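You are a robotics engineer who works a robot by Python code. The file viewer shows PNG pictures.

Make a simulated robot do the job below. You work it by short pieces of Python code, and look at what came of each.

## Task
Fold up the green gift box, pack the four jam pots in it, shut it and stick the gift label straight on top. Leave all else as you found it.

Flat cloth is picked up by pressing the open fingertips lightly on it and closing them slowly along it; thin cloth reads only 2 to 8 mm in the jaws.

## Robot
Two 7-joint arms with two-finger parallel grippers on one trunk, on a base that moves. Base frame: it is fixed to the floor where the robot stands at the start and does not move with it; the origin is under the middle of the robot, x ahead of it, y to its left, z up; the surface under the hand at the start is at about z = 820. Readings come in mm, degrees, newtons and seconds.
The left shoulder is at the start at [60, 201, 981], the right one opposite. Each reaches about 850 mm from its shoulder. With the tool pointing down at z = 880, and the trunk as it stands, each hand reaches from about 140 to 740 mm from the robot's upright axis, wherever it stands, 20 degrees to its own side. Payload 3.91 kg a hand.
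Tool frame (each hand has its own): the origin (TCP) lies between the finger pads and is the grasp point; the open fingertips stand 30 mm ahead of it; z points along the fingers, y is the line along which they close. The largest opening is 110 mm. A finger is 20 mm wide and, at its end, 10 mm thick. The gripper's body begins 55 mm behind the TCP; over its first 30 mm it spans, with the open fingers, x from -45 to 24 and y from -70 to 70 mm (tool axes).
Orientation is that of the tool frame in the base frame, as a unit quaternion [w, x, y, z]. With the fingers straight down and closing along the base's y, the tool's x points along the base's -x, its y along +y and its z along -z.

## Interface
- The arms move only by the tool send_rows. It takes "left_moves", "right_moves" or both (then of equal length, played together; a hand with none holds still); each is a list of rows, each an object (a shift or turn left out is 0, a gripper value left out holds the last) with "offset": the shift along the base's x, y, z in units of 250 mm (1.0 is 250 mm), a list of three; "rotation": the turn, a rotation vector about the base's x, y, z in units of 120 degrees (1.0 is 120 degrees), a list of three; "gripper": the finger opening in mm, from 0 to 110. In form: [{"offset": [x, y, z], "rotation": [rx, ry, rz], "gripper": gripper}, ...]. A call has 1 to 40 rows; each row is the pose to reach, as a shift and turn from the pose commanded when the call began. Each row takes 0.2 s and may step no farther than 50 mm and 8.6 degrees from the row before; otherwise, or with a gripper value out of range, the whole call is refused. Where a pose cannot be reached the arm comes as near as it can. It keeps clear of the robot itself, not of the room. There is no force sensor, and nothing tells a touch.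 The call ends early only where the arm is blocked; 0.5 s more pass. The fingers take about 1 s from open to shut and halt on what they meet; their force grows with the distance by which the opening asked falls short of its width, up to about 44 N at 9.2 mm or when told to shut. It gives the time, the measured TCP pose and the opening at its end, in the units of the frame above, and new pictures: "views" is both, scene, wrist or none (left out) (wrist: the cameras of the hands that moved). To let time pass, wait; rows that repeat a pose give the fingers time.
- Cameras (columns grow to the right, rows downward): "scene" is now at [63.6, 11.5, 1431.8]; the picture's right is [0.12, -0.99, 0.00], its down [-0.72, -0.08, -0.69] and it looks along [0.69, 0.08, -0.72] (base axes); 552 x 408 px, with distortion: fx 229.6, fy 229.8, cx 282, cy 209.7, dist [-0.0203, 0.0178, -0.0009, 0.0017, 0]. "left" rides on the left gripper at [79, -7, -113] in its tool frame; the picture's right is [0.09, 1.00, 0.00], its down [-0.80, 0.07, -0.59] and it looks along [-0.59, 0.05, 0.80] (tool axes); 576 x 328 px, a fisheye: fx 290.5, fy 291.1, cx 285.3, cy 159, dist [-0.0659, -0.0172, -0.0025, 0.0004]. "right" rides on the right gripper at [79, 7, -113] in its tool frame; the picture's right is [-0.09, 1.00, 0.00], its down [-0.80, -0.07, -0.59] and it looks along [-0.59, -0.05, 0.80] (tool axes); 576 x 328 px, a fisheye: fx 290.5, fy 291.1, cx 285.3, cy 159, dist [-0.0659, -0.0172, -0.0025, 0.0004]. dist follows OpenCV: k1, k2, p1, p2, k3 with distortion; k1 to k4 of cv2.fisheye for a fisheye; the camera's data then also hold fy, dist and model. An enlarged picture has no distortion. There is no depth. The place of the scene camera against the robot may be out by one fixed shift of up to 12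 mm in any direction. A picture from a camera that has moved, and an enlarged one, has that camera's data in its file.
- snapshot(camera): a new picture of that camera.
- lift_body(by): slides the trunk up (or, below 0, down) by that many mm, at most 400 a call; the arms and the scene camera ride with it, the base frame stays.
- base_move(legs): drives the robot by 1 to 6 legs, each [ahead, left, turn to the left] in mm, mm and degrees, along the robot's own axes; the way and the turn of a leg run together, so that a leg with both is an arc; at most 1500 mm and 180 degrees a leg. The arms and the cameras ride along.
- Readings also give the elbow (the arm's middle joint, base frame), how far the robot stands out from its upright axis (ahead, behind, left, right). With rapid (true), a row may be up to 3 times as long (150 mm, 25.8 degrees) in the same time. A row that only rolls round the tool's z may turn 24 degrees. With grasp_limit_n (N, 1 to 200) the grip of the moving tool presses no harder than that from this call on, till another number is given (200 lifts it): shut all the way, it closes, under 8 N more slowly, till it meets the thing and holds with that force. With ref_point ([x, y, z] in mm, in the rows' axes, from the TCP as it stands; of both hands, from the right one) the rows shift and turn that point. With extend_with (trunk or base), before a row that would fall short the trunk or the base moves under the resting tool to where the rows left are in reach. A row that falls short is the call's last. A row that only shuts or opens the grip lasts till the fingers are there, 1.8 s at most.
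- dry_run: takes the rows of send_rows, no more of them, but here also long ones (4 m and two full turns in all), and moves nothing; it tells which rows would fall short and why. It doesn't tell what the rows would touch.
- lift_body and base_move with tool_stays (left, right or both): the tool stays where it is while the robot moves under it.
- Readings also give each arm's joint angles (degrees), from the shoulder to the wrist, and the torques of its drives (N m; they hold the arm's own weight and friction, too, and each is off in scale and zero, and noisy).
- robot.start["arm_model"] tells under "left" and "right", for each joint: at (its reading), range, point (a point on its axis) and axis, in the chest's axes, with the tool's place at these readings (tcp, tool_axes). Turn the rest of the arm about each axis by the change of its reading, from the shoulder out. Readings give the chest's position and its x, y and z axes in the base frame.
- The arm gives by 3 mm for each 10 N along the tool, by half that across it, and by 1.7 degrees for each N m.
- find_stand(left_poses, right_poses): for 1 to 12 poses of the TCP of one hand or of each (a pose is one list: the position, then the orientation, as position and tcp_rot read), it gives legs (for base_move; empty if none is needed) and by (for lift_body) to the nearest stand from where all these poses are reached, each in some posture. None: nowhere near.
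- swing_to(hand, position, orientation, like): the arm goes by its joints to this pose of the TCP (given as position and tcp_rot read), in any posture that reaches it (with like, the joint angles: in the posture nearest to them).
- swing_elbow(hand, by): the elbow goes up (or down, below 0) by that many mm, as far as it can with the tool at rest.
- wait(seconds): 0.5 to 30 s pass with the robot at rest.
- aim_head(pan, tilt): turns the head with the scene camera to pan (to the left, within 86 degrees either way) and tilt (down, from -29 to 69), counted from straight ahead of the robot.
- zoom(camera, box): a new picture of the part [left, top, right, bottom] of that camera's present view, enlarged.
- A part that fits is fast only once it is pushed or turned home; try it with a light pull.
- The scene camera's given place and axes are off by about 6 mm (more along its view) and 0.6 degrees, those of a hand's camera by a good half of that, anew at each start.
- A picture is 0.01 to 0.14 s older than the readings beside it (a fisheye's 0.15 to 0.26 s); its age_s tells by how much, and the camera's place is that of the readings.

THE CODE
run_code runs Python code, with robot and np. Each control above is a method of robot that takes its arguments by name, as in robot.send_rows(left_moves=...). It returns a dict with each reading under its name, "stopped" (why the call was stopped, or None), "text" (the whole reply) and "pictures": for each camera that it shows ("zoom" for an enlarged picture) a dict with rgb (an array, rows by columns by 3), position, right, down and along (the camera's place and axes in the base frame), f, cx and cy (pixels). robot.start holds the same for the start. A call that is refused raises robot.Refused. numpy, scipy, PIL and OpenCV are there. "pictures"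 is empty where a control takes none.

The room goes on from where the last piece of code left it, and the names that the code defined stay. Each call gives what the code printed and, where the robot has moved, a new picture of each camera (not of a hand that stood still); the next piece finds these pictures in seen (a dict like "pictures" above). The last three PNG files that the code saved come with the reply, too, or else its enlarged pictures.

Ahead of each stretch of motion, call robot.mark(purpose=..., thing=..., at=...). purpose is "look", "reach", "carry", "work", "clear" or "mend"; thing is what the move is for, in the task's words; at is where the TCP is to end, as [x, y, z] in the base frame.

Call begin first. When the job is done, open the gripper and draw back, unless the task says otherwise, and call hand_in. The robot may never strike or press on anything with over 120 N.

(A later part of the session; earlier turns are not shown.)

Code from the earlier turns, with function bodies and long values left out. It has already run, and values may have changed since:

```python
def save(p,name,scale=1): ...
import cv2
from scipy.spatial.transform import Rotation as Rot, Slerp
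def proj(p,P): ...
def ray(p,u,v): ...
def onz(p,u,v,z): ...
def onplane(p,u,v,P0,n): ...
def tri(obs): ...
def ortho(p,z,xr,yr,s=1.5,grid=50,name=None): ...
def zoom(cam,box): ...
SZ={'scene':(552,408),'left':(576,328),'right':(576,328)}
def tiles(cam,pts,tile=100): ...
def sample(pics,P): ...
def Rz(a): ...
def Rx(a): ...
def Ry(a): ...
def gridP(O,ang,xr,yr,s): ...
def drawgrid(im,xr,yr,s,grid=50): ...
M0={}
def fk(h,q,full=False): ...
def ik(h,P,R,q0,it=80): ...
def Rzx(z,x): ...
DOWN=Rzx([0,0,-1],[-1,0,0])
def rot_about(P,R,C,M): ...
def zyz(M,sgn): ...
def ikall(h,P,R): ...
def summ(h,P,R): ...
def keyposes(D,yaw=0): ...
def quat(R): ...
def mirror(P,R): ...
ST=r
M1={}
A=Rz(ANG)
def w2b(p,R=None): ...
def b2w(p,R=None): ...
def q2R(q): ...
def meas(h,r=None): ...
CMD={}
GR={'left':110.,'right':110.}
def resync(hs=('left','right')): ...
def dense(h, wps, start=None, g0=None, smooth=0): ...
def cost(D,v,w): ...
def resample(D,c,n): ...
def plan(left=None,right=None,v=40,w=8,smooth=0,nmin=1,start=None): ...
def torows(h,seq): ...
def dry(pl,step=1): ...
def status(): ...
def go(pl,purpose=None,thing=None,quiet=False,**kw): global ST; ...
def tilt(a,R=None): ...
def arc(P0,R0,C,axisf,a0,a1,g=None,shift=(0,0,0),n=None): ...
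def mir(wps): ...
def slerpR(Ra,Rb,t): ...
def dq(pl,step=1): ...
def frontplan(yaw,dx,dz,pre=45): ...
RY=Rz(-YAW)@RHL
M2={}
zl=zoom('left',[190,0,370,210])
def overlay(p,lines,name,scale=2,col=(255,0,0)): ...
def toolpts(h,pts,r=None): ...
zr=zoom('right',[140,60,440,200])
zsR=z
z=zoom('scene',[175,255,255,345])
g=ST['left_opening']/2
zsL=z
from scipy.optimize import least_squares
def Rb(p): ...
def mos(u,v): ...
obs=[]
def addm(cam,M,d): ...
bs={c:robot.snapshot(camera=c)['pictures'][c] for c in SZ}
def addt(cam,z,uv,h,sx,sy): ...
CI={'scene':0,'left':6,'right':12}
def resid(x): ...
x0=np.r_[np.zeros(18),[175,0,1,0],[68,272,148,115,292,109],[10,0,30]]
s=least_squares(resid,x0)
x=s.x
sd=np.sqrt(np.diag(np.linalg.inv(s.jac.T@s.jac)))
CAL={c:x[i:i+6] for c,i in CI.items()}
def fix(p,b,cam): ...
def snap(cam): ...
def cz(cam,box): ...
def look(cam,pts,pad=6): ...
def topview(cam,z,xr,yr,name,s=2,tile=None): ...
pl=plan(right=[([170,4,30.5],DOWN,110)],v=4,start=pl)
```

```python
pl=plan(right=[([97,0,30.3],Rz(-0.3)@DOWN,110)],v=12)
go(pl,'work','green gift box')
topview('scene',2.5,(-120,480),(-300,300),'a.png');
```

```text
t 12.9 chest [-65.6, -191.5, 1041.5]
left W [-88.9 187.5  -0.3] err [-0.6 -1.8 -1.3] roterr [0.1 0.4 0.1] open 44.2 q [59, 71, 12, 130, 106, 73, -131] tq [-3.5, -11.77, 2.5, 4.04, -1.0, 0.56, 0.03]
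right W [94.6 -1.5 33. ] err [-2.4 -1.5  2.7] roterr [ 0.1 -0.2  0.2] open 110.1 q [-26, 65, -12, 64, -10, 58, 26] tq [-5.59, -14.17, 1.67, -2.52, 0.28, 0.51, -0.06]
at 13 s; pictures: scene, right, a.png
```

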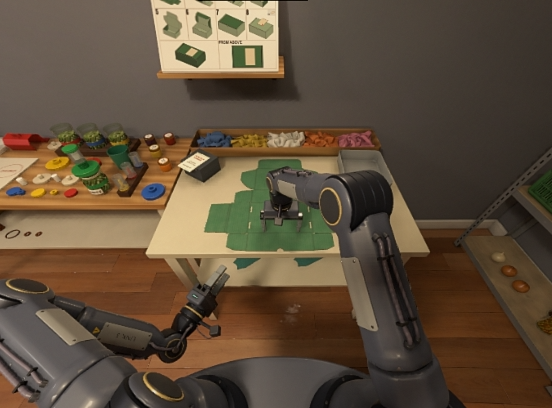

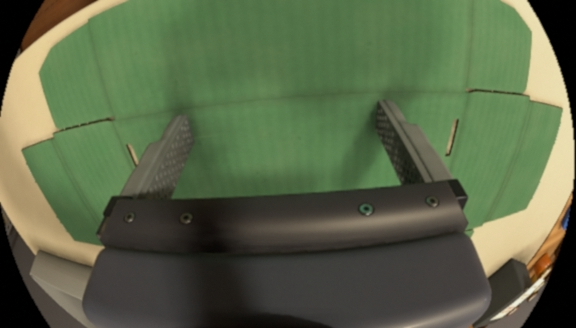

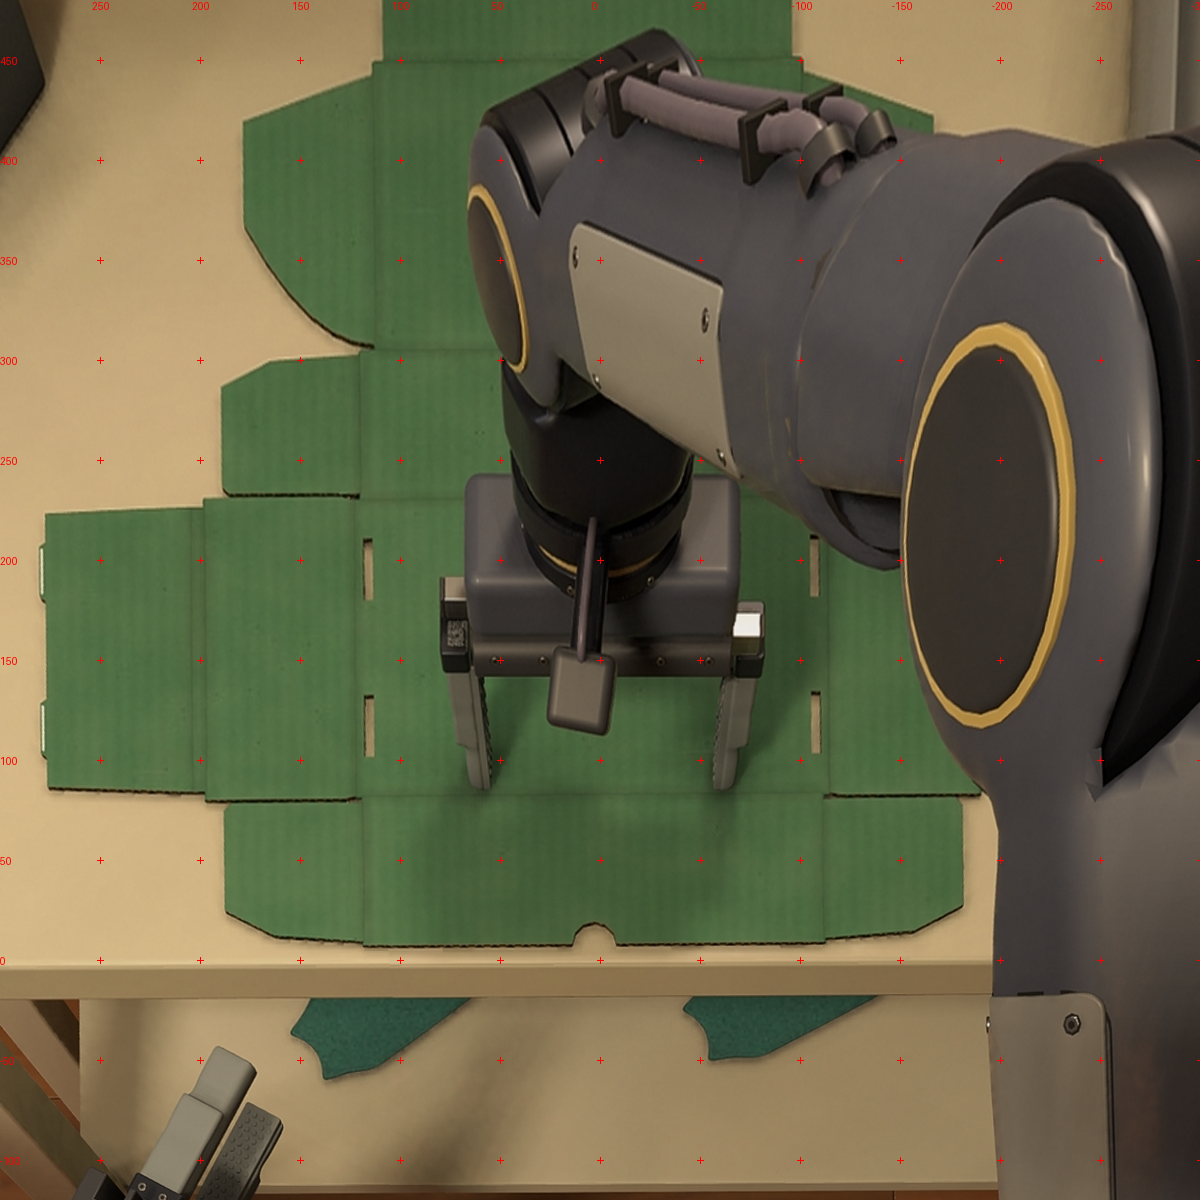

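```python
Rd=Rz(-0.3)@DOWN
pl=plan(right=[([95,-1,27],Rd,110)],v=2.5)
pl=plan(right=[([70,-2,27],Rd,110)],v=5,start=pl)
go(pl,'work','green gift box')
topview('scene',2.5,(-100,200),(-300,300),'a.png');
```

```text
t 14.9 chest [-65.8, -191.5, 1041.5]
left W [-88.9 187.6  -0.4] err [-0.7 -1.7 -1.4] roterr [0.1 0.4 0.1] open 44.2 q [59, 71, 12, 130, 106, 73, -131] tq [-3.54, -11.84, 2.48, 4.16, -1.04, 0.56, 0.03]
right W [70.  -2.7 32.6] err [ 0.  -0.7  5.6] roterr [-0.  -0.5  0.2] open 109.7 q [-28, 62, -12, 72, -10, 54, 28] tq [-3.9, -9.77, 1.65, 0.11, 0.61, 0.99, -0.1]
at 15 s; pictures: scene, right, a.png
```

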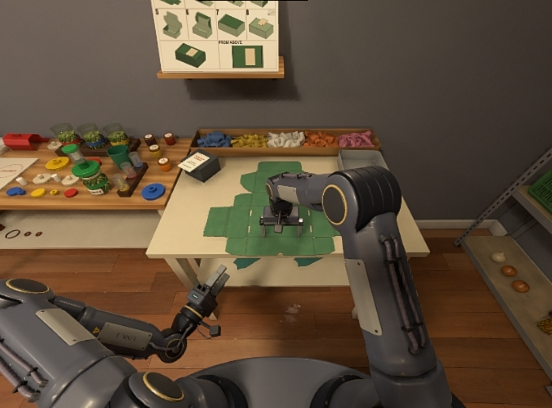

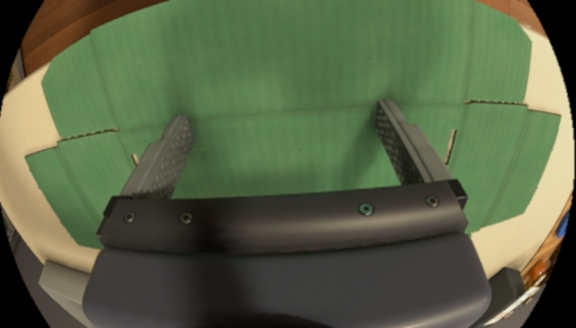

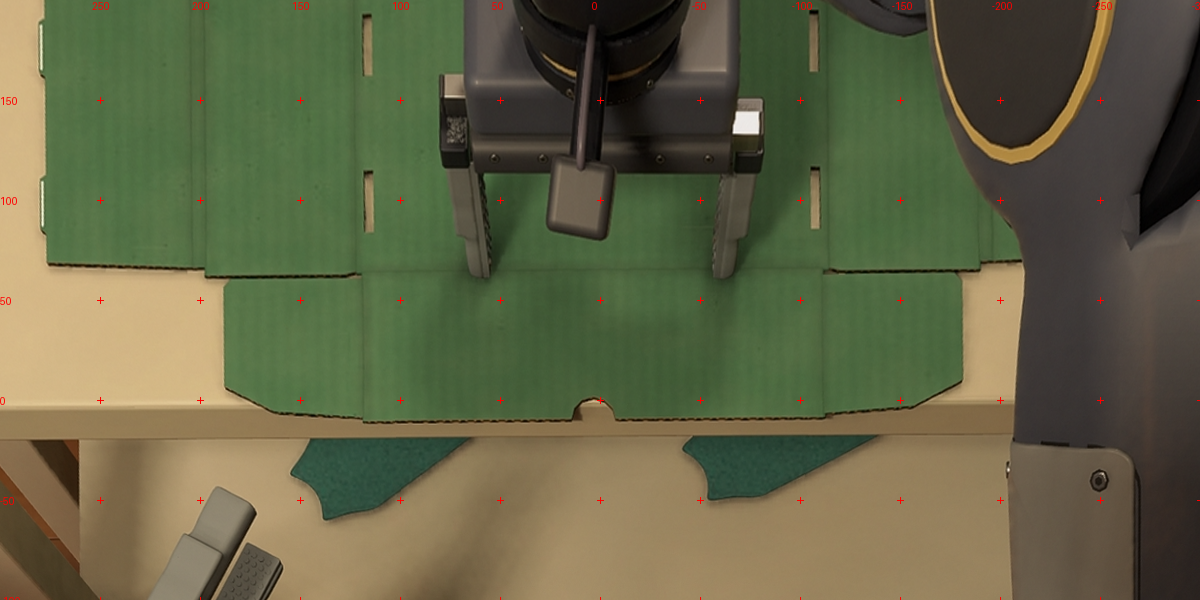

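```python
pl=plan(right=[([66,-2.3,26.3],Rd,110),([25,-3,26.3],Rz(-0.6)@DOWN,110)],v=5)
go(pl,'work','green gift box')
topview('scene',2.5,(-100,200),(-300,300),'a.png');
```

```text
t 17.2 chest [-65.0, -190.6, 1041.3]
left W [-89.  187.4  -0.3] err [-0.8 -1.9 -1.3] roterr [0.1 0.4 0.1] open 44.2 q [59, 71, 12, 130, 106, 73, -131] tq [-3.51, -12.14, 2.52, 4.2, -1.07, 0.55, 0.04]
right W [25.1 -3.9 32.8] err [ 0.1 -0.9  6.5] roterr [-0.  -0.5  0. ] open 109.9 q [-31, 57, -13, 83, -10, 48, 31] tq [-4.46, -8.44, 1.76, 0.5, 0.73, 0.94, 0.08]
at 17 s; pictures: scene, right, a.png
```

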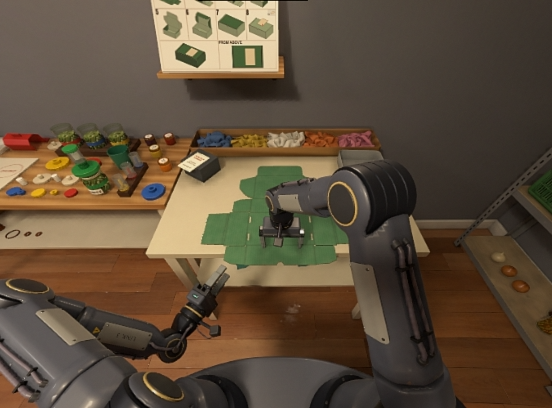

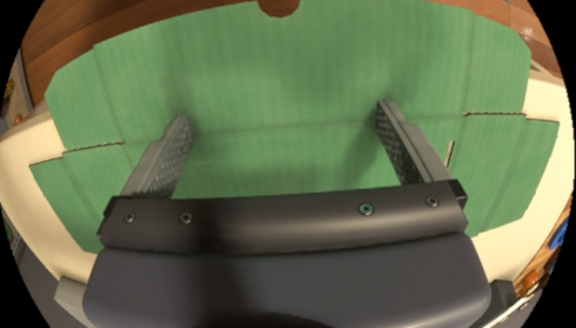

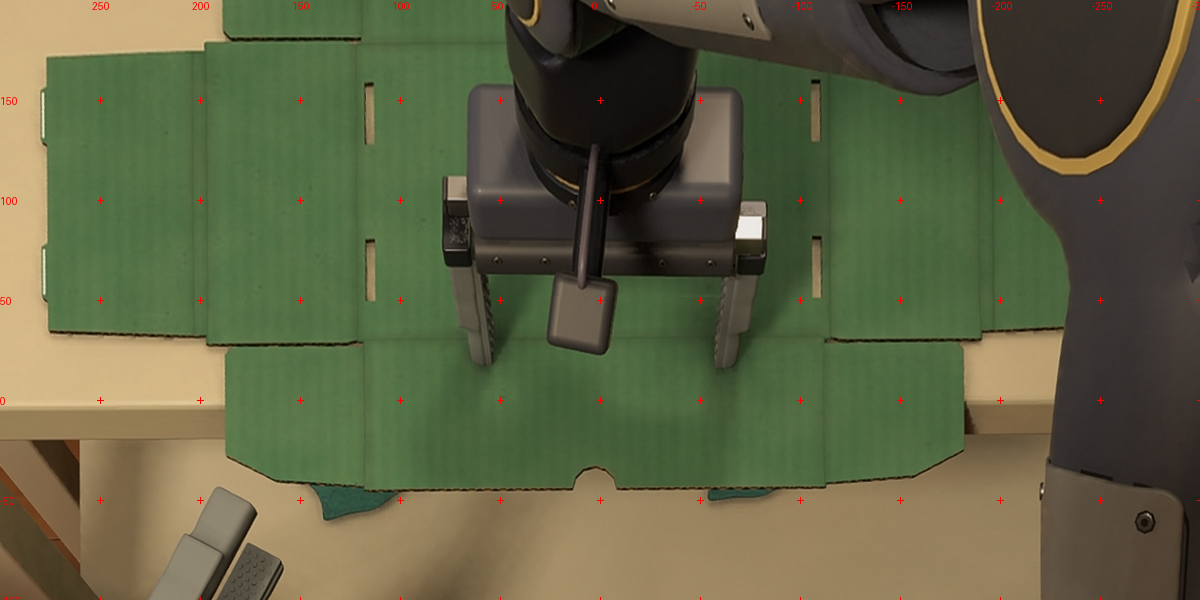

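```python
from matplotlib.path import Path as MP
```

```text
Traceback (most recent call last):
  File "code27", line 2, in <module>
    from matplotlib.path import Path as MP
ModuleNotFoundError: No module named 'matplotlib'
at 17 s; pictures: none, as the robot has not moved
```

```python
def H(R=np.eye(3),t=(0,0,0)):
    M=np.eye(4);M[:3,:3]=R;M[:3,3]=t;return M
def hinge(C,R): C=np.array(C,float); return H(R,C-R@C)
HD=73.8;WH=74.6;EY=114.9;SY=117.4;ST1_=193.2;ST2_=199.6;SE=272.6;LY=107.5;LX=HD+WH;TX=LX+144.5
POLY={'base':[(-HD,-SY),(-HD,SY),(HD,SY),(HD,-SY)],
'front':[(-HD,-EY),(-HD,EY),(-LX,EY),(-LX,-EY)],'back':[(HD,-EY),(HD,EY),(LX,EY),(LX,-EY)],
'lid':[(LX,-LY),(LX,LY),(TX,LY),(TX,-LY)],'tuck':[(TX,-103),(TX,103),(TX+52,103),(TX+64,98),(TX+70,86),(TX+70,-86),(TX+64,-98),(TX+52,-103)],
'fe':[(-76.5,EY),(-77,180),(-81,184.3),(-130,184.3),(-143,159),(-146.3,EY)],
're':[(76.5,EY),(77,180),(81,184.3),(130,184.3),(143,159),(146.3,EY)],
'so':[(-75,SY),(-75,ST1_),(75,ST1_),(75,SY)],'ss':[(-71,ST1_),(-71,ST2_),(71,ST2_),(71,ST1_)],'si':[(-71,ST2_),(-68,SE),(68,SE),(71,ST2_)],
'df':[(LX+1.5,LY),(LX+6,125),(LX+20,143),(LX+40,160),(LX+61,172.5),(LX+114,172.5),(TX-7,LY)]}
HZ=1.3
def panels(B):
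    g=lambda k:B.get(k,0)
    T0=H(Rz(g('rz'))@Ry(g('ry')),(B['x'],B['y'],g('z'))); out={}
    Tf=T0@hinge((-HD,0,HZ),Ry(g('front'))); Tb=T0@hinge((HD,0,HZ),Ry(-g('back')))
    Tl=Tb@hinge((LX,0,HZ),Ry(-g('lid'))); Tt=Tl@hinge((TX,0,HZ),Ry(-g('tuck')))
    for k,T in (('base',T0),('front',Tf),('back',Tb),('lid',Tl),('tuck',Tt)): out[k]=(T,np.array(POLY[k],float))
    for n,s in (('L',1),('R',-1)):
        hx=lambda y,k:hinge((0,s*y,HZ),Rx(s*g(k+n)))
        To=T0@hx(SY,'so'); Ts=To@hx(ST1_,'ss'); Ti=Ts@hx(ST2_,'si')
        for k,T in (('fe',Tf@hx(EY,'fe')),('re',Tb@hx(EY,'re')),('so',To),('ss',Ts),('si',Ti),('df',Tl@hx(LY,'df'))): out[k+n]=(T,np.array(POLY[k],float)*[1,s])
    return out
def tf(T,P): P=np.asarray(P,float); return P@T[:3,:3].T+T[:3,3]
def outlines(B,keys=None,z=HZ):
    return [tf(T,np.c_[np.r_[p,p[:1]],np.full(len(p)+1,z)]) for k,(T,p) in panels(B).items() if keys is None or k in keys]
_S={}
def psamp(k,p):
    if k not in _S:
        lo,hi=p.min(0),p.max(0); G=np.array([(a,b) for a in np.arange(lo[0],hi[0],5) for b in np.arange(lo[1],hi[1],5)])
        G=G[[cv2.pointPolygonTest(p.astype(np.float32),(float(a),float(b)),False)>=0 for a,b in G]]
        E=np.concatenate([np.linspace(p[i],p[(i+1)%len(p)],int(np.linalg.norm(p[i]-p[(i+1)%len(p)])/2.5)+2) for i in range(len(p))])
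        S=np.r_[G,E]; _S[k]=np.c_[S,np.full(len(S),HZ)]
    return _S[k]
def gboxes(h,g):
    o={}
    for s,n in ((1,'f+'),(-1,'f-')):
        yy=lambda t:sorted((s*g/2,s*(g/2+t)))
        o[n]=[((-10,10),yy(10),(4,30)),((-11,11),yy(14),(-45,4)),((-13,13),yy(15),(-66,-45))]
    cy=-7 if h=='left' else 7
    o['body']=[((-45,24),(-58,58),(-85,-55)),((-45,34),(-58,58),(-115,-85)),((-30,15),(-g/2-15,g/2+15),(-80,-57))]
    o['cam']=[((62,104),(cy-16,cy+16),(-142,-105)),((40,70),(cy-7,cy+7),(-142,-125))]
    return o
def sdbox(Q,b):
    b=np.array(b,float); d=np.abs(Q-b.mean(1))-(b[:,1]-b[:,0])/2
    return np.linalg.norm(np.maximum(d,0),axis=1)+np.minimum(d.max(1),0)
def gdist(h,p,R,g,Pw):
    Q=(Pw-p)@R; o={n:min(sdbox(Q,b).min() for b in bs_) for n,bs_ in gboxes(h,g).items()}
    d=np.c_[np.hypot(Q[:,0],Q[:,1])-47,np.abs(Q[:,2]+182)-70]
    o['wrist']=(np.linalg.norm(np.maximum(d,0),axis=1)+np.minimum(d.max(1),0)).min(); return o
def gpoints(h,p,R,g):
    pts=[]
    for bs_ in gboxes(h,g).values():
        for b in bs_:
            ax=[np.linspace(a,c,max(2,int((c-a)/14)+1)) for a,c in b]; pts.append(np.stack(np.meshgrid(*ax),-1).reshape(-1,3))
    t=np.linspace(0,2*np.pi,16)
    for z in np.linspace(-252,-112,8): pts.append(np.c_[47*np.cos(t),47*np.sin(t),np.full(16,z)])
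    return np.concatenate(pts)@R.T+p
OBST={'table':((-3,640),(-500,430),(-31,0))}
def clear(pl,B=None,thr=12,skip=()):
    res={}; n=len(next(iter(pl.values())))
    def add(k,d,i):
        if d<thr and (k not in res or d<res[k][0]): res[k]=(round(float(d),1),i)
    for i in range(n):
        st={h:(pl[h][i] if h in pl else CMD[h]+(GR[h],)) for h in ('left','right')}
        Bi=B(i) if callable(B) else B
        ps={k:tf(T,psamp(k,p)) for k,(T,p) in panels(Bi).items() if k not in skip} if Bi else {}
        for h in pl:
            p,R,g=st[h]; G=gpoints(h,p,R,g)
            for k,b in OBST.items(): add((h,k),sdbox(G,b).min(),i)
            for k,Pw in ps.items():
                for nme,d in gdist(h,p,R,g,Pw).items(): add((h,nme,k),d-1.3,i)
        add(('hands',),min(gdist('left',*st['left'],gpoints('right',*st['right'])).values()),i)
    print('clear(%d rows):'%n,'; '.join('%s %s@%d'%('-'.join(k),v[0],v[1]) for k,v in res.items()) or 'all > %d'%thr)
BOX=dict(x=104.2,y=2.5,rz=0.4)
def bx(p,R=None,B=None):
    B=B or BOX; M=Rz(B['rz']); q=np.array([B['x'],B['y'],0])+M@np.array(p,float)
    return q if R is None else (q,M@R)
def bw(wps): return [bx(w[0],w[1])+tuple(w[2:]) for w in wps]
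eB=np.array([-144,162,1.3])
preB=eB-56*RY[:,2]
apR=[([25,-6,62],DOWN,100)]+bw(mir([([-110,110,115],slerpR(DOWN,RY,.35),75),([-165,185,65],slerpR(DOWN,RY,.78),55),(preB,RY,44)]))
pl=plan(right=apR,smooth=12); clear(pl,BOX); print(dq(pl))
pl2=plan(left=bw([(eB,RY,30)]),right=bw(mir([(eB,RY,30)])),v=20,start=pl); clear(pl2,BOX); print(dq(pl2))
```

```text
clear(14 rows): all > 12
OK
clear(17 rows): right-table 4.5@16; left-table 6.7@16
OK
at 17 s; pictures: scene
```

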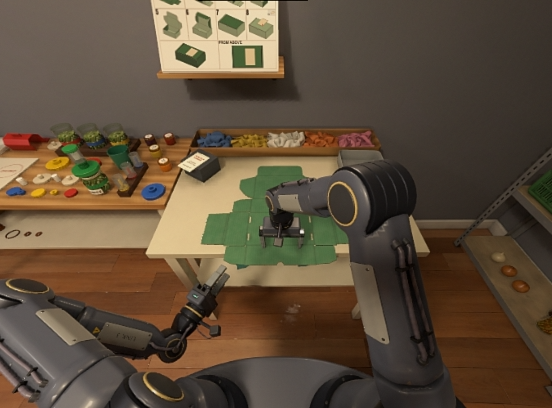

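```python
go(pl2,'reach','front ears of the green gift box')
def boxview(cam,B,name,pts=None,pad=8,keys=None,scale=2):
    L=outlines(B,keys); z=look(cam,np.concatenate(L) if pts is None else pts,pad); overlay(z,L,name,scale); return z
zl=cz('left',[200,30,370,200]); overlay(zl,outlines(BOX,['feL','front']),'a.png',1)
zr=cz('right',[200,30,370,200]); overlay(zr,outlines(BOX,['feR','front']),'b.png',1)
boxview('scene',BOX,'c.png',pts=[[-100,-280,0],[-100,280,0],[200,0,0]]);
```

```text
t 21.2 chest [-66.1, -193.1, 1041.8]
left W [-44.4 159.5   1.4] err [-3.5 -4.   0.1] roterr [0.1 0.1 0.1] open 30.1 q [53, 74, 19, 125, 116, 70, -133] tq [-4.39, -12.39, 3.09, 3.21, -0.96, 0.48, 0.08]
right W [ -41.3 -162.2    1.8] err [-2.7 -1.6  0.5] roterr [ 0.1 -0.2 -0.5] open 30.1 q [102, 116, 60, 124, -19, -6, -37] tq [-1.79, -6.29, 3.74, 5.45, -0.08, 0.55, 0.01]
at 21 s; pictures: scene, right, left, a.png, b.png, c.png
```

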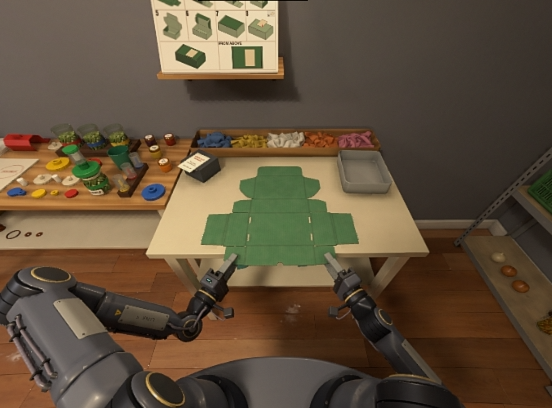

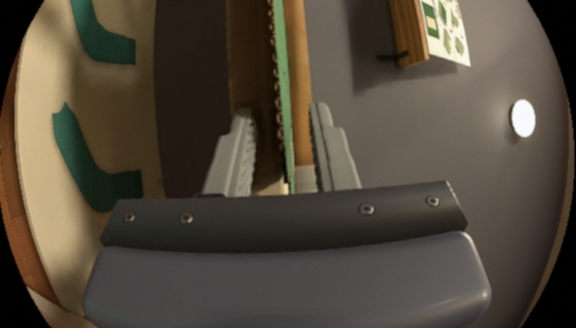

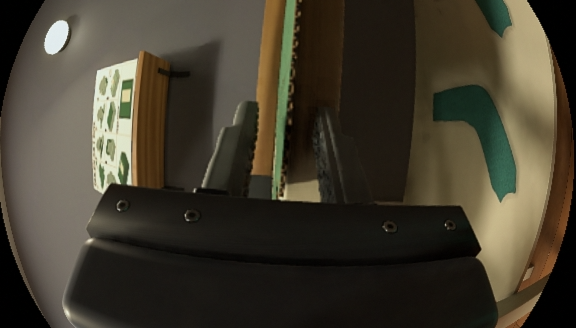

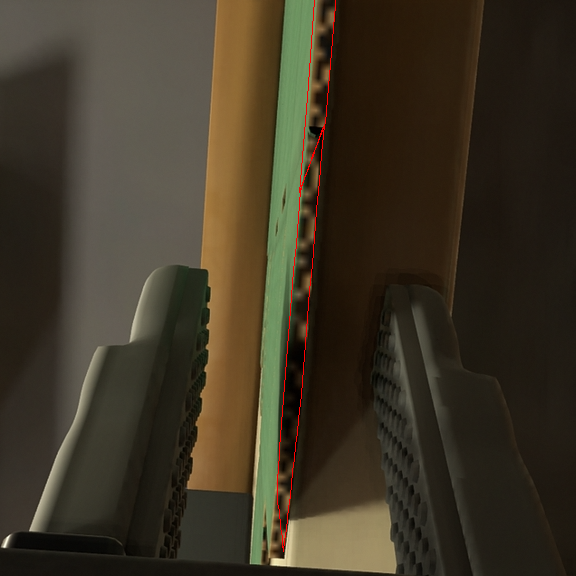

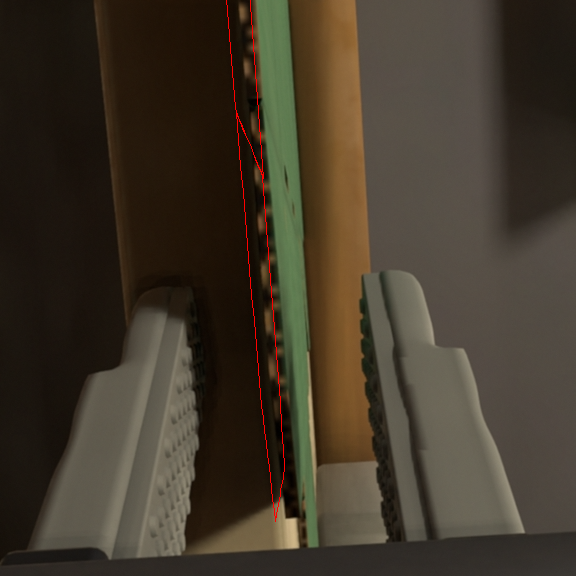

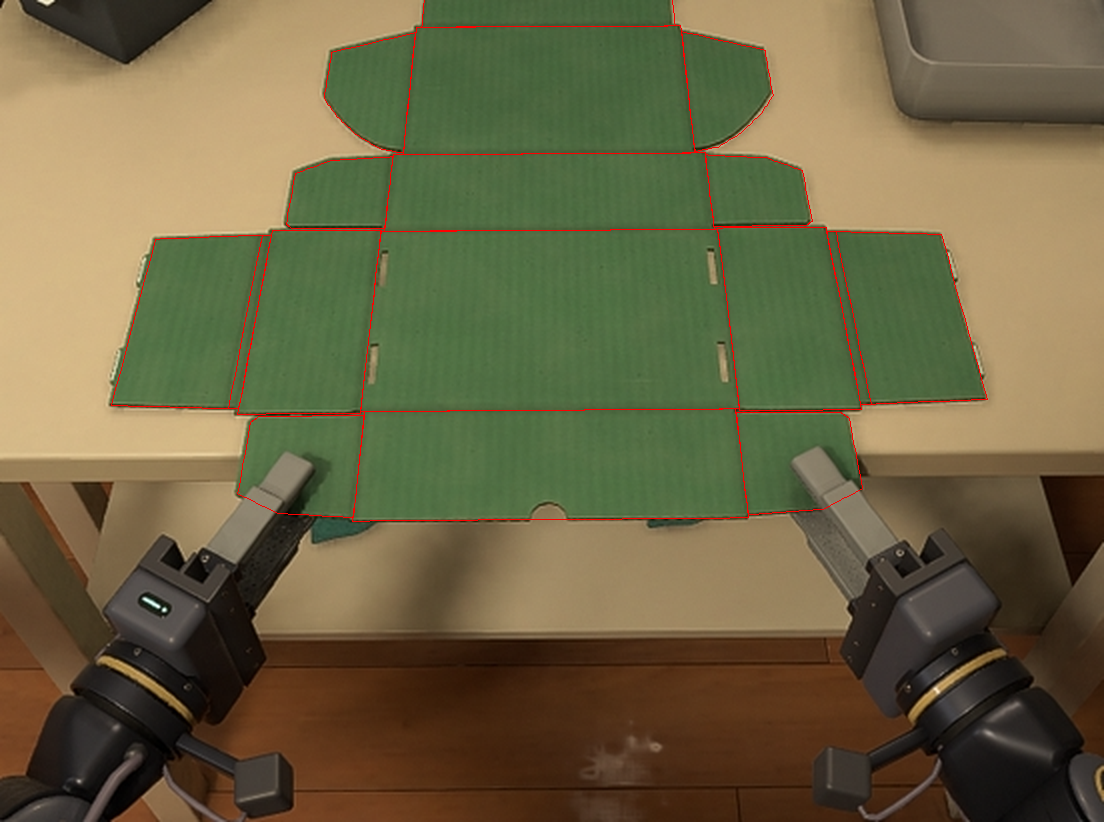

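```python
def grip(purpose=None,thing=None,limit=None,**gs):
    pl={h:[(CMD[h][0],CMD[h][1],float(g))] for h,g in gs.items()}
    return go(pl,purpose,thing,**({'grasp_limit_n':limit} if limit else {}))
grip('reach','front ears of the green gift box',limit=18,left=0,right=0)
print(b2w(ST['left_elbow']),b2w(ST['right_elbow']))
def attach(h,B,k,pose=None):
    p,R=pose or CMD[h]; return np.linalg.inv(panels(B)[k][0])@H(R,p)
def follow(keys,att,v=30,w=7,g=None):
    # keys: list of box states; att: {hand:(panel,T)}; returns plan and the state per row
    ks=sorted({k for b in keys for k in b}); K=np.array([[b.get(k,0) for k in ks] for b in keys],float)
    S=np.concatenate([K[:1]]+[np.linspace(K[i],K[i+1],61)[1:] for i in range(len(K)-1)])
    Ts={h:np.array([panels(dict(zip(ks,s)))[k][0]@T for s in S]) for h,(k,T) in att.items()}
    c=np.zeros(len(S)-1)+1e-6
    for T in Ts.values():
        R=Rot.from_matrix(T[:,:3,:3]); c=np.maximum(c,np.maximum(np.linalg.norm(np.diff(T[:,:3,3],axis=0),axis=1)/v,np.degrees((R[1:]*R[:-1].inv()).magnitude())/w))
    c=np.r_[0,np.cumsum(c)]; n=int(np.ceil(c[-1])); Bs=[dict(zip(ks,[np.interp(t,c,S[:,j]) for j in range(len(ks))])) for t in np.linspace(0,c[-1],n+1)[1:]]
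    pl={}
    for h,(k,T) in att.items():
        pl[h]=[]
        for b in Bs:
            M=panels(b)[k][0]@T; pl[h].append((M[:3,3],M[:3,:3],GR[h] if g is None else g))
    return pl,Bs
ATT={'left':('feL',attach('left',BOX,'feL')),'right':('feR',attach('right',BOX,'feR'))}
B1=dict(BOX,front=60,x=75); B2=dict(BOX,front=118,x=38,y=0,rz=0)
pl,Bs=follow([BOX,B1,B2],ATT); clear(pl,lambda i:Bs[i],skip=('feL','feR')); print(dq(pl))
B3=dict(B2,front=90); pl3,Bs3=follow([BOX,B1,B2,B3,dict(B3,feL=80,feR=80),dict(B3,feL=120,feR=70),dict(B3,feL=70,feR=120)],ATT); clear(pl3,lambda i:Bs3[i],skip=('feL','feR')); print(dq(pl3))
```

```text
t 24.4 chest [-66.0, -193.1, 1041.8]
left W [-43.2 160.2   2.3] err [-2.3 -3.2  1. ] roterr [-0.1  0.   0. ] open 2.2 q [53, 74, 19, 125, 115, 70, -132] tq [-4.12, -11.86, 2.66, 3.6, -0.84, 0.36, 0.05]
right W [ -41.6 -161.8    1.4] err [-2.9 -1.3  0.1] roterr [-0.1 -0.2 -0.5] open 2.5 q [102, 116, 60, 124, -19, -6, -37] tq [-1.45, -6.38, 3.5, 6.05, -0.02, 0.72, -0.07]
[-224.46  476.21  219.2 ] [-482.69 -428.58  -18.8 ]
clear(17 rows): left-table 11.0@0; right-table 8.8@0
OK
clear(46 rows): left-table 11.0@0; right-table 8.8@0
OK
at 24 s; pictures: scene, right, left
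```

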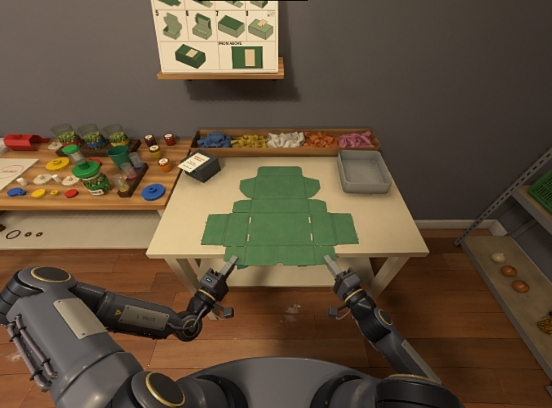

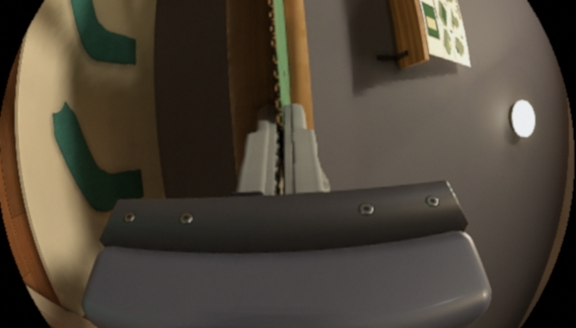

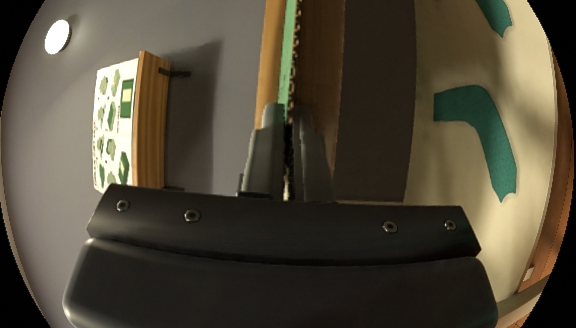

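```python
def bias(): return {h:meas(h)[0]-CMD[h][0] for h in CMD}
def unb(pl,bi): return {h:[(p-bi[h],R,g) for p,R,g in s] for h,s in pl.items()}
BI=bias()
ATT={'left':('feL',attach('left',BOX,'feL',(meas('left')[0],CMD['left'][1]))),'right':('feR',attach('right',BOX,'feR',(meas('right')[0],CMD['right'][1])))}
B1=dict(BOX,front=60,x=75,z=2); B2=dict(BOX,front=118,x=38,y=0,rz=0,z=2)
pl,Bs=follow([BOX,B1,B2],ATT); pl=unb(pl,BI)
go(pl,'work','front wall of the green gift box')
boxview('scene',B2,'a.png',pts=[[-100,-280,0],[-100,280,0],[400,0,0]]);
```

```text
t 28.1 chest [-64.2, -192.2, 1041.2]
left W [  1.  158.1  67.4] err [-0.4 -3.9  1.5] roterr [ 0.1  0.1 -0.2] open 2.2 q [34, 62, 53, 77, 148, -84, -58] tq [-5.66, -16.92, 3.97, -1.45, 0.61, -0.38, 0.11]
right W [   0.2 -163.    68.3] err [-1.3 -1.   0.6] roterr [ 0.  -0.   0.3] open 2.5 q [38, 66, 61, 77, 142, -88, -55] tq [-4.14, -16.75, 5.44, -1.39, 0.3, -0.57, -0.04]
at 28 s; pictures: scene, right, left, a.png
```

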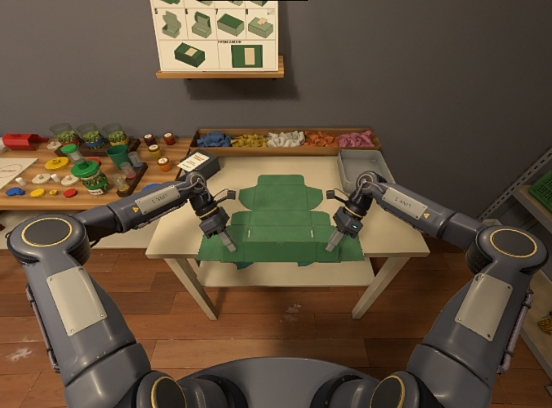

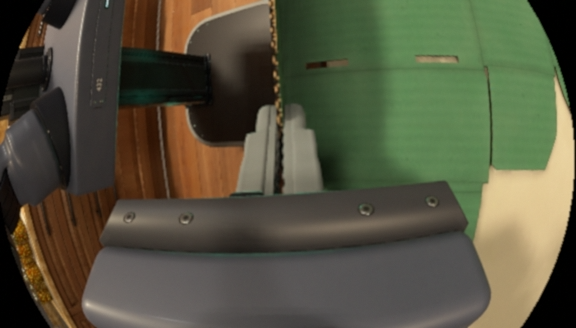

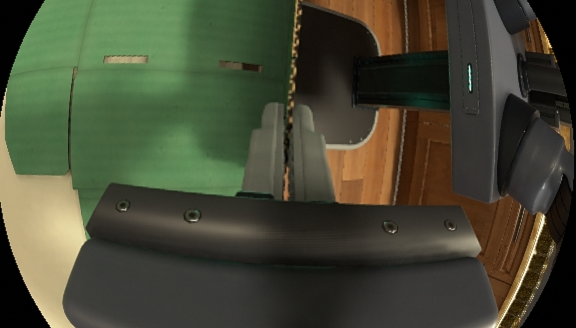

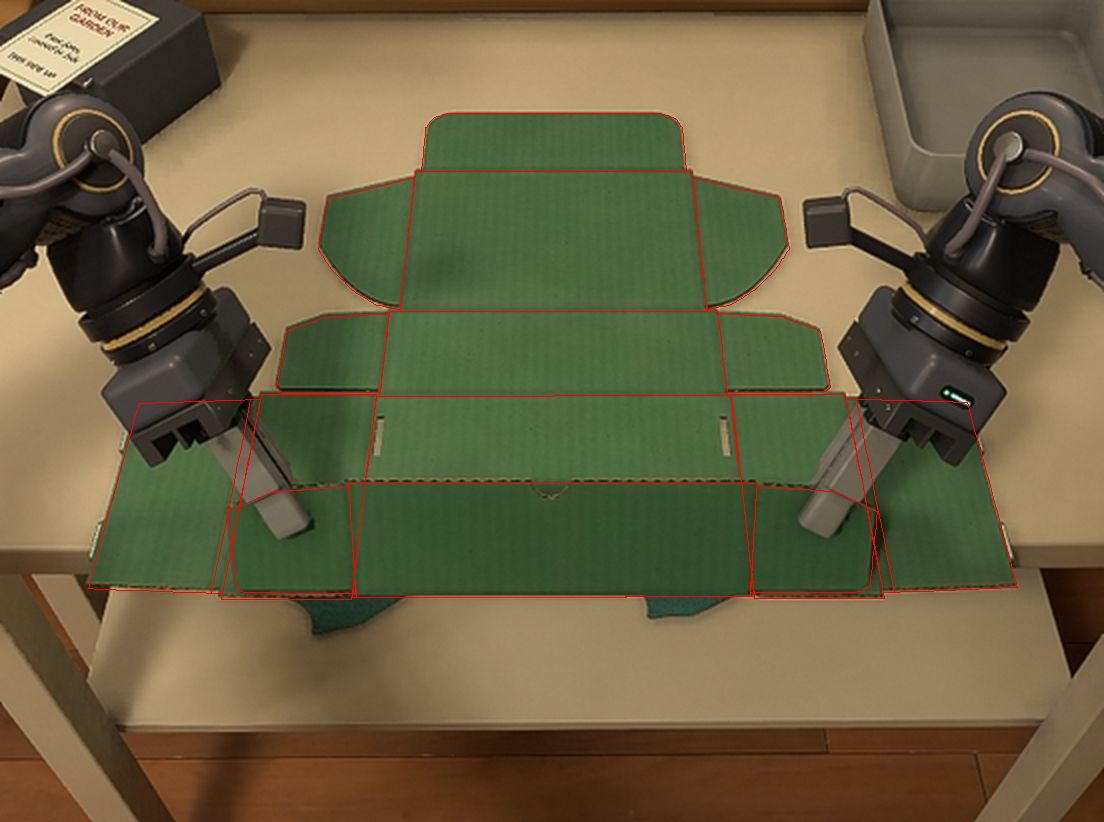

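```python
B3=dict(B2,front=92,z=0.5)
pl,Bs=follow([B2,B3],ATT,g=56,w=7); pl=unb(pl,BI)
pl={h:[(CMD[h][0],CMD[h][1],30.)]+s for h,s in pl.items()}
go(pl,'work','front wall of the green gift box')
def multi(z,B,key,vals,keys,name,scale=2):
    cols=[(255,0,0),(255,255,0),(0,255,255),(255,0,255),(255,255,255)]; L=[]
    for v,c in zip(vals,cols): L+=[(l,c) for l in outlines(dict(B,**{k:v for k in key}),keys)]
    overlay(z,L,name,scale)
z=look('scene',[[-80,-200,0],[-80,200,0],[100,0,80]]); multi(z,dict(B3,z=0),['front'],[70,80,90,100],['front'],'a.png')
zl=cz('left',[190,0,380,200]); multi(zl,dict(B3,z=0),['front'],[70,80,90,100],['front','feL'],'b.png',1)
```

```text
t 30.0 chest [-65.2, -191.4, 1040.6]
left W [-31.8 159.1  75.4] err [-1.8 -2.9  2.2] roterr [ 0.3  0.2 -0.3] open 56.4 q [46, 50, 59, 104, 138, -55, -60] tq [-4.9, -13.61, 4.55, -2.06, 0.45, 0.18, -0.06]
right W [ -32.5 -164.6   75.3] err [-2.2 -2.6  0.5] roterr [-0.3  0.   0.3] open 56.5 q [51, 56, 68, 104, 130, -61, -55] tq [-4.92, -13.84, 5.81, -2.13, 0.54, 0.15, -0.04]
at 30 s; pictures: scene, right, left, a.png, b.png
```

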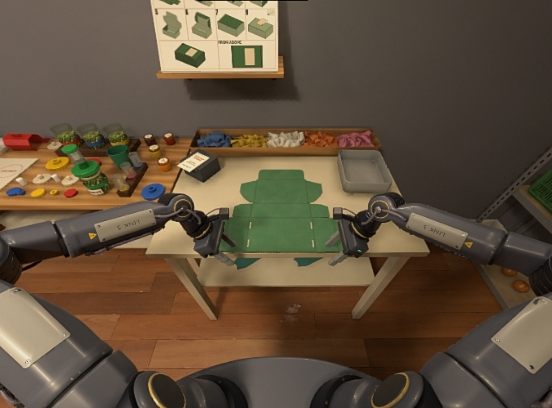

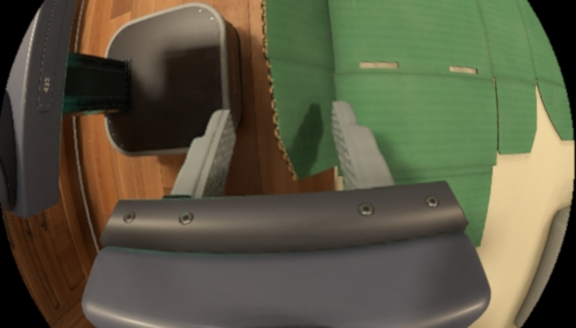

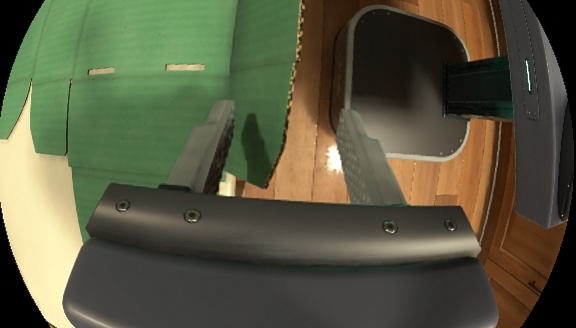

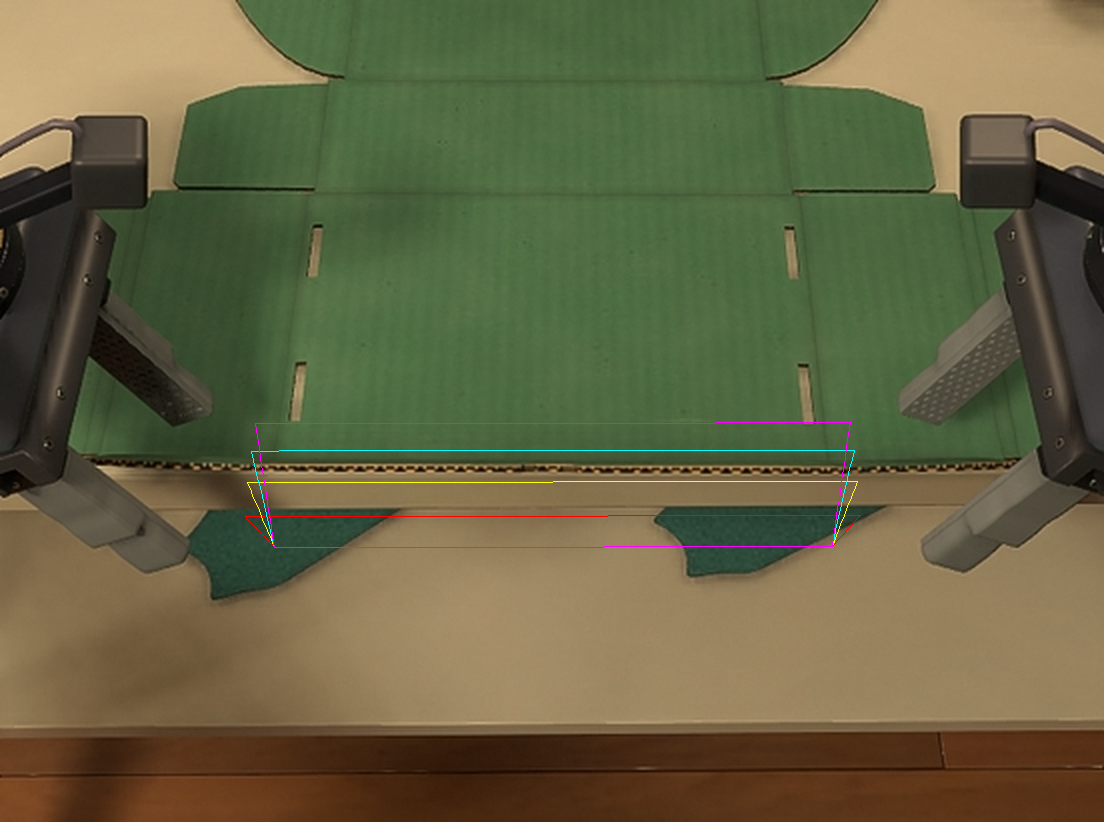

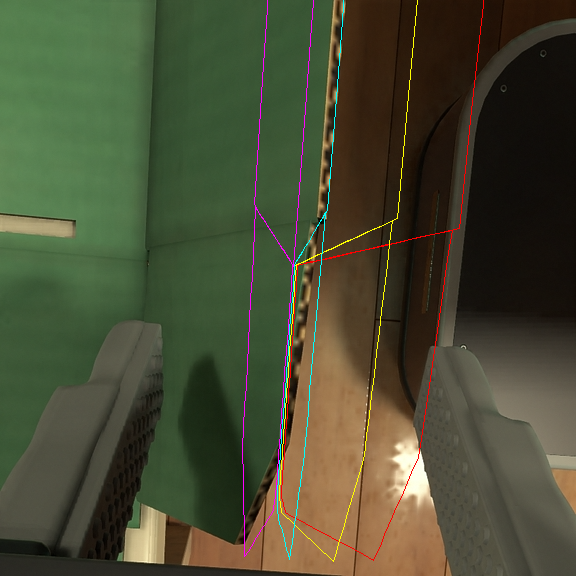

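```python
def fitB(B,keys,obs,verbose=True):
    # obs: (pic,u,v,panel,(X,Y),zoff) with u,v in pixels of pic
    def f(x):
        Bq=dict(B,**dict(zip(keys,x))); ps=panels(Bq); out=[]
        for o in obs:
            p,u,v,k,xy=o[:5]; X=w2b(tf(ps[k][0],[xy[0],xy[1],o[5] if len(o)>5 else HZ]))
            out+=list(np.cross(X-p['position'],ray(p,u,v)))
        return np.r_[out,(x-x0)*0.002]
    x0=np.array([B.get(k,0) for k in keys],float); s=least_squares(f,x0)
    if verbose: print(dict(zip(keys,np.round(s.x,1).tolist())),'res',np.round(np.linalg.norm(s.fun[:3*len(obs)].reshape(-1,3),axis=1),1))
    return dict(B,**dict(zip(keys,s.x.tolist())))
for u,v in ((316,187),(795,189),(175,186),(935,188),(318,226),(790,227),(299,363),(803,365)): print(b2w(onz(z,u/2,v/2,822.5)))
B4=dict(x=73,y=0,rz=0,front=60)
zs=look('scene',[[-40,-280,0],[-40,280,0],[160,0,80]]); multi(zs,B4,['front'],[60],None,'a.png')
zl=cz('left',[190,0,380,200]); multi(zl,B4,['front'],[55,60,65],['front','feL'],'b.png',2)
zr=cz('right',[190,0,380,200]); multi(zr,B4,['front'],[55,60,65],['front','feR'],'c.png',2)
```

```text
[156.66 114.74   2.5 ]
[ 155.07 -116.54    2.5 ]
[157.38 182.91   2.5 ]
[ 155.6  -184.23    2.5 ]
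[132.55 111.63   2.5 ]
[ 131.62 -112.1     2.5 ]
[ 54.53 113.16   2.5 ]
[  53.11 -111.11    2.5 ]
at 30 s; pictures: a.png, b.png, c.png
```

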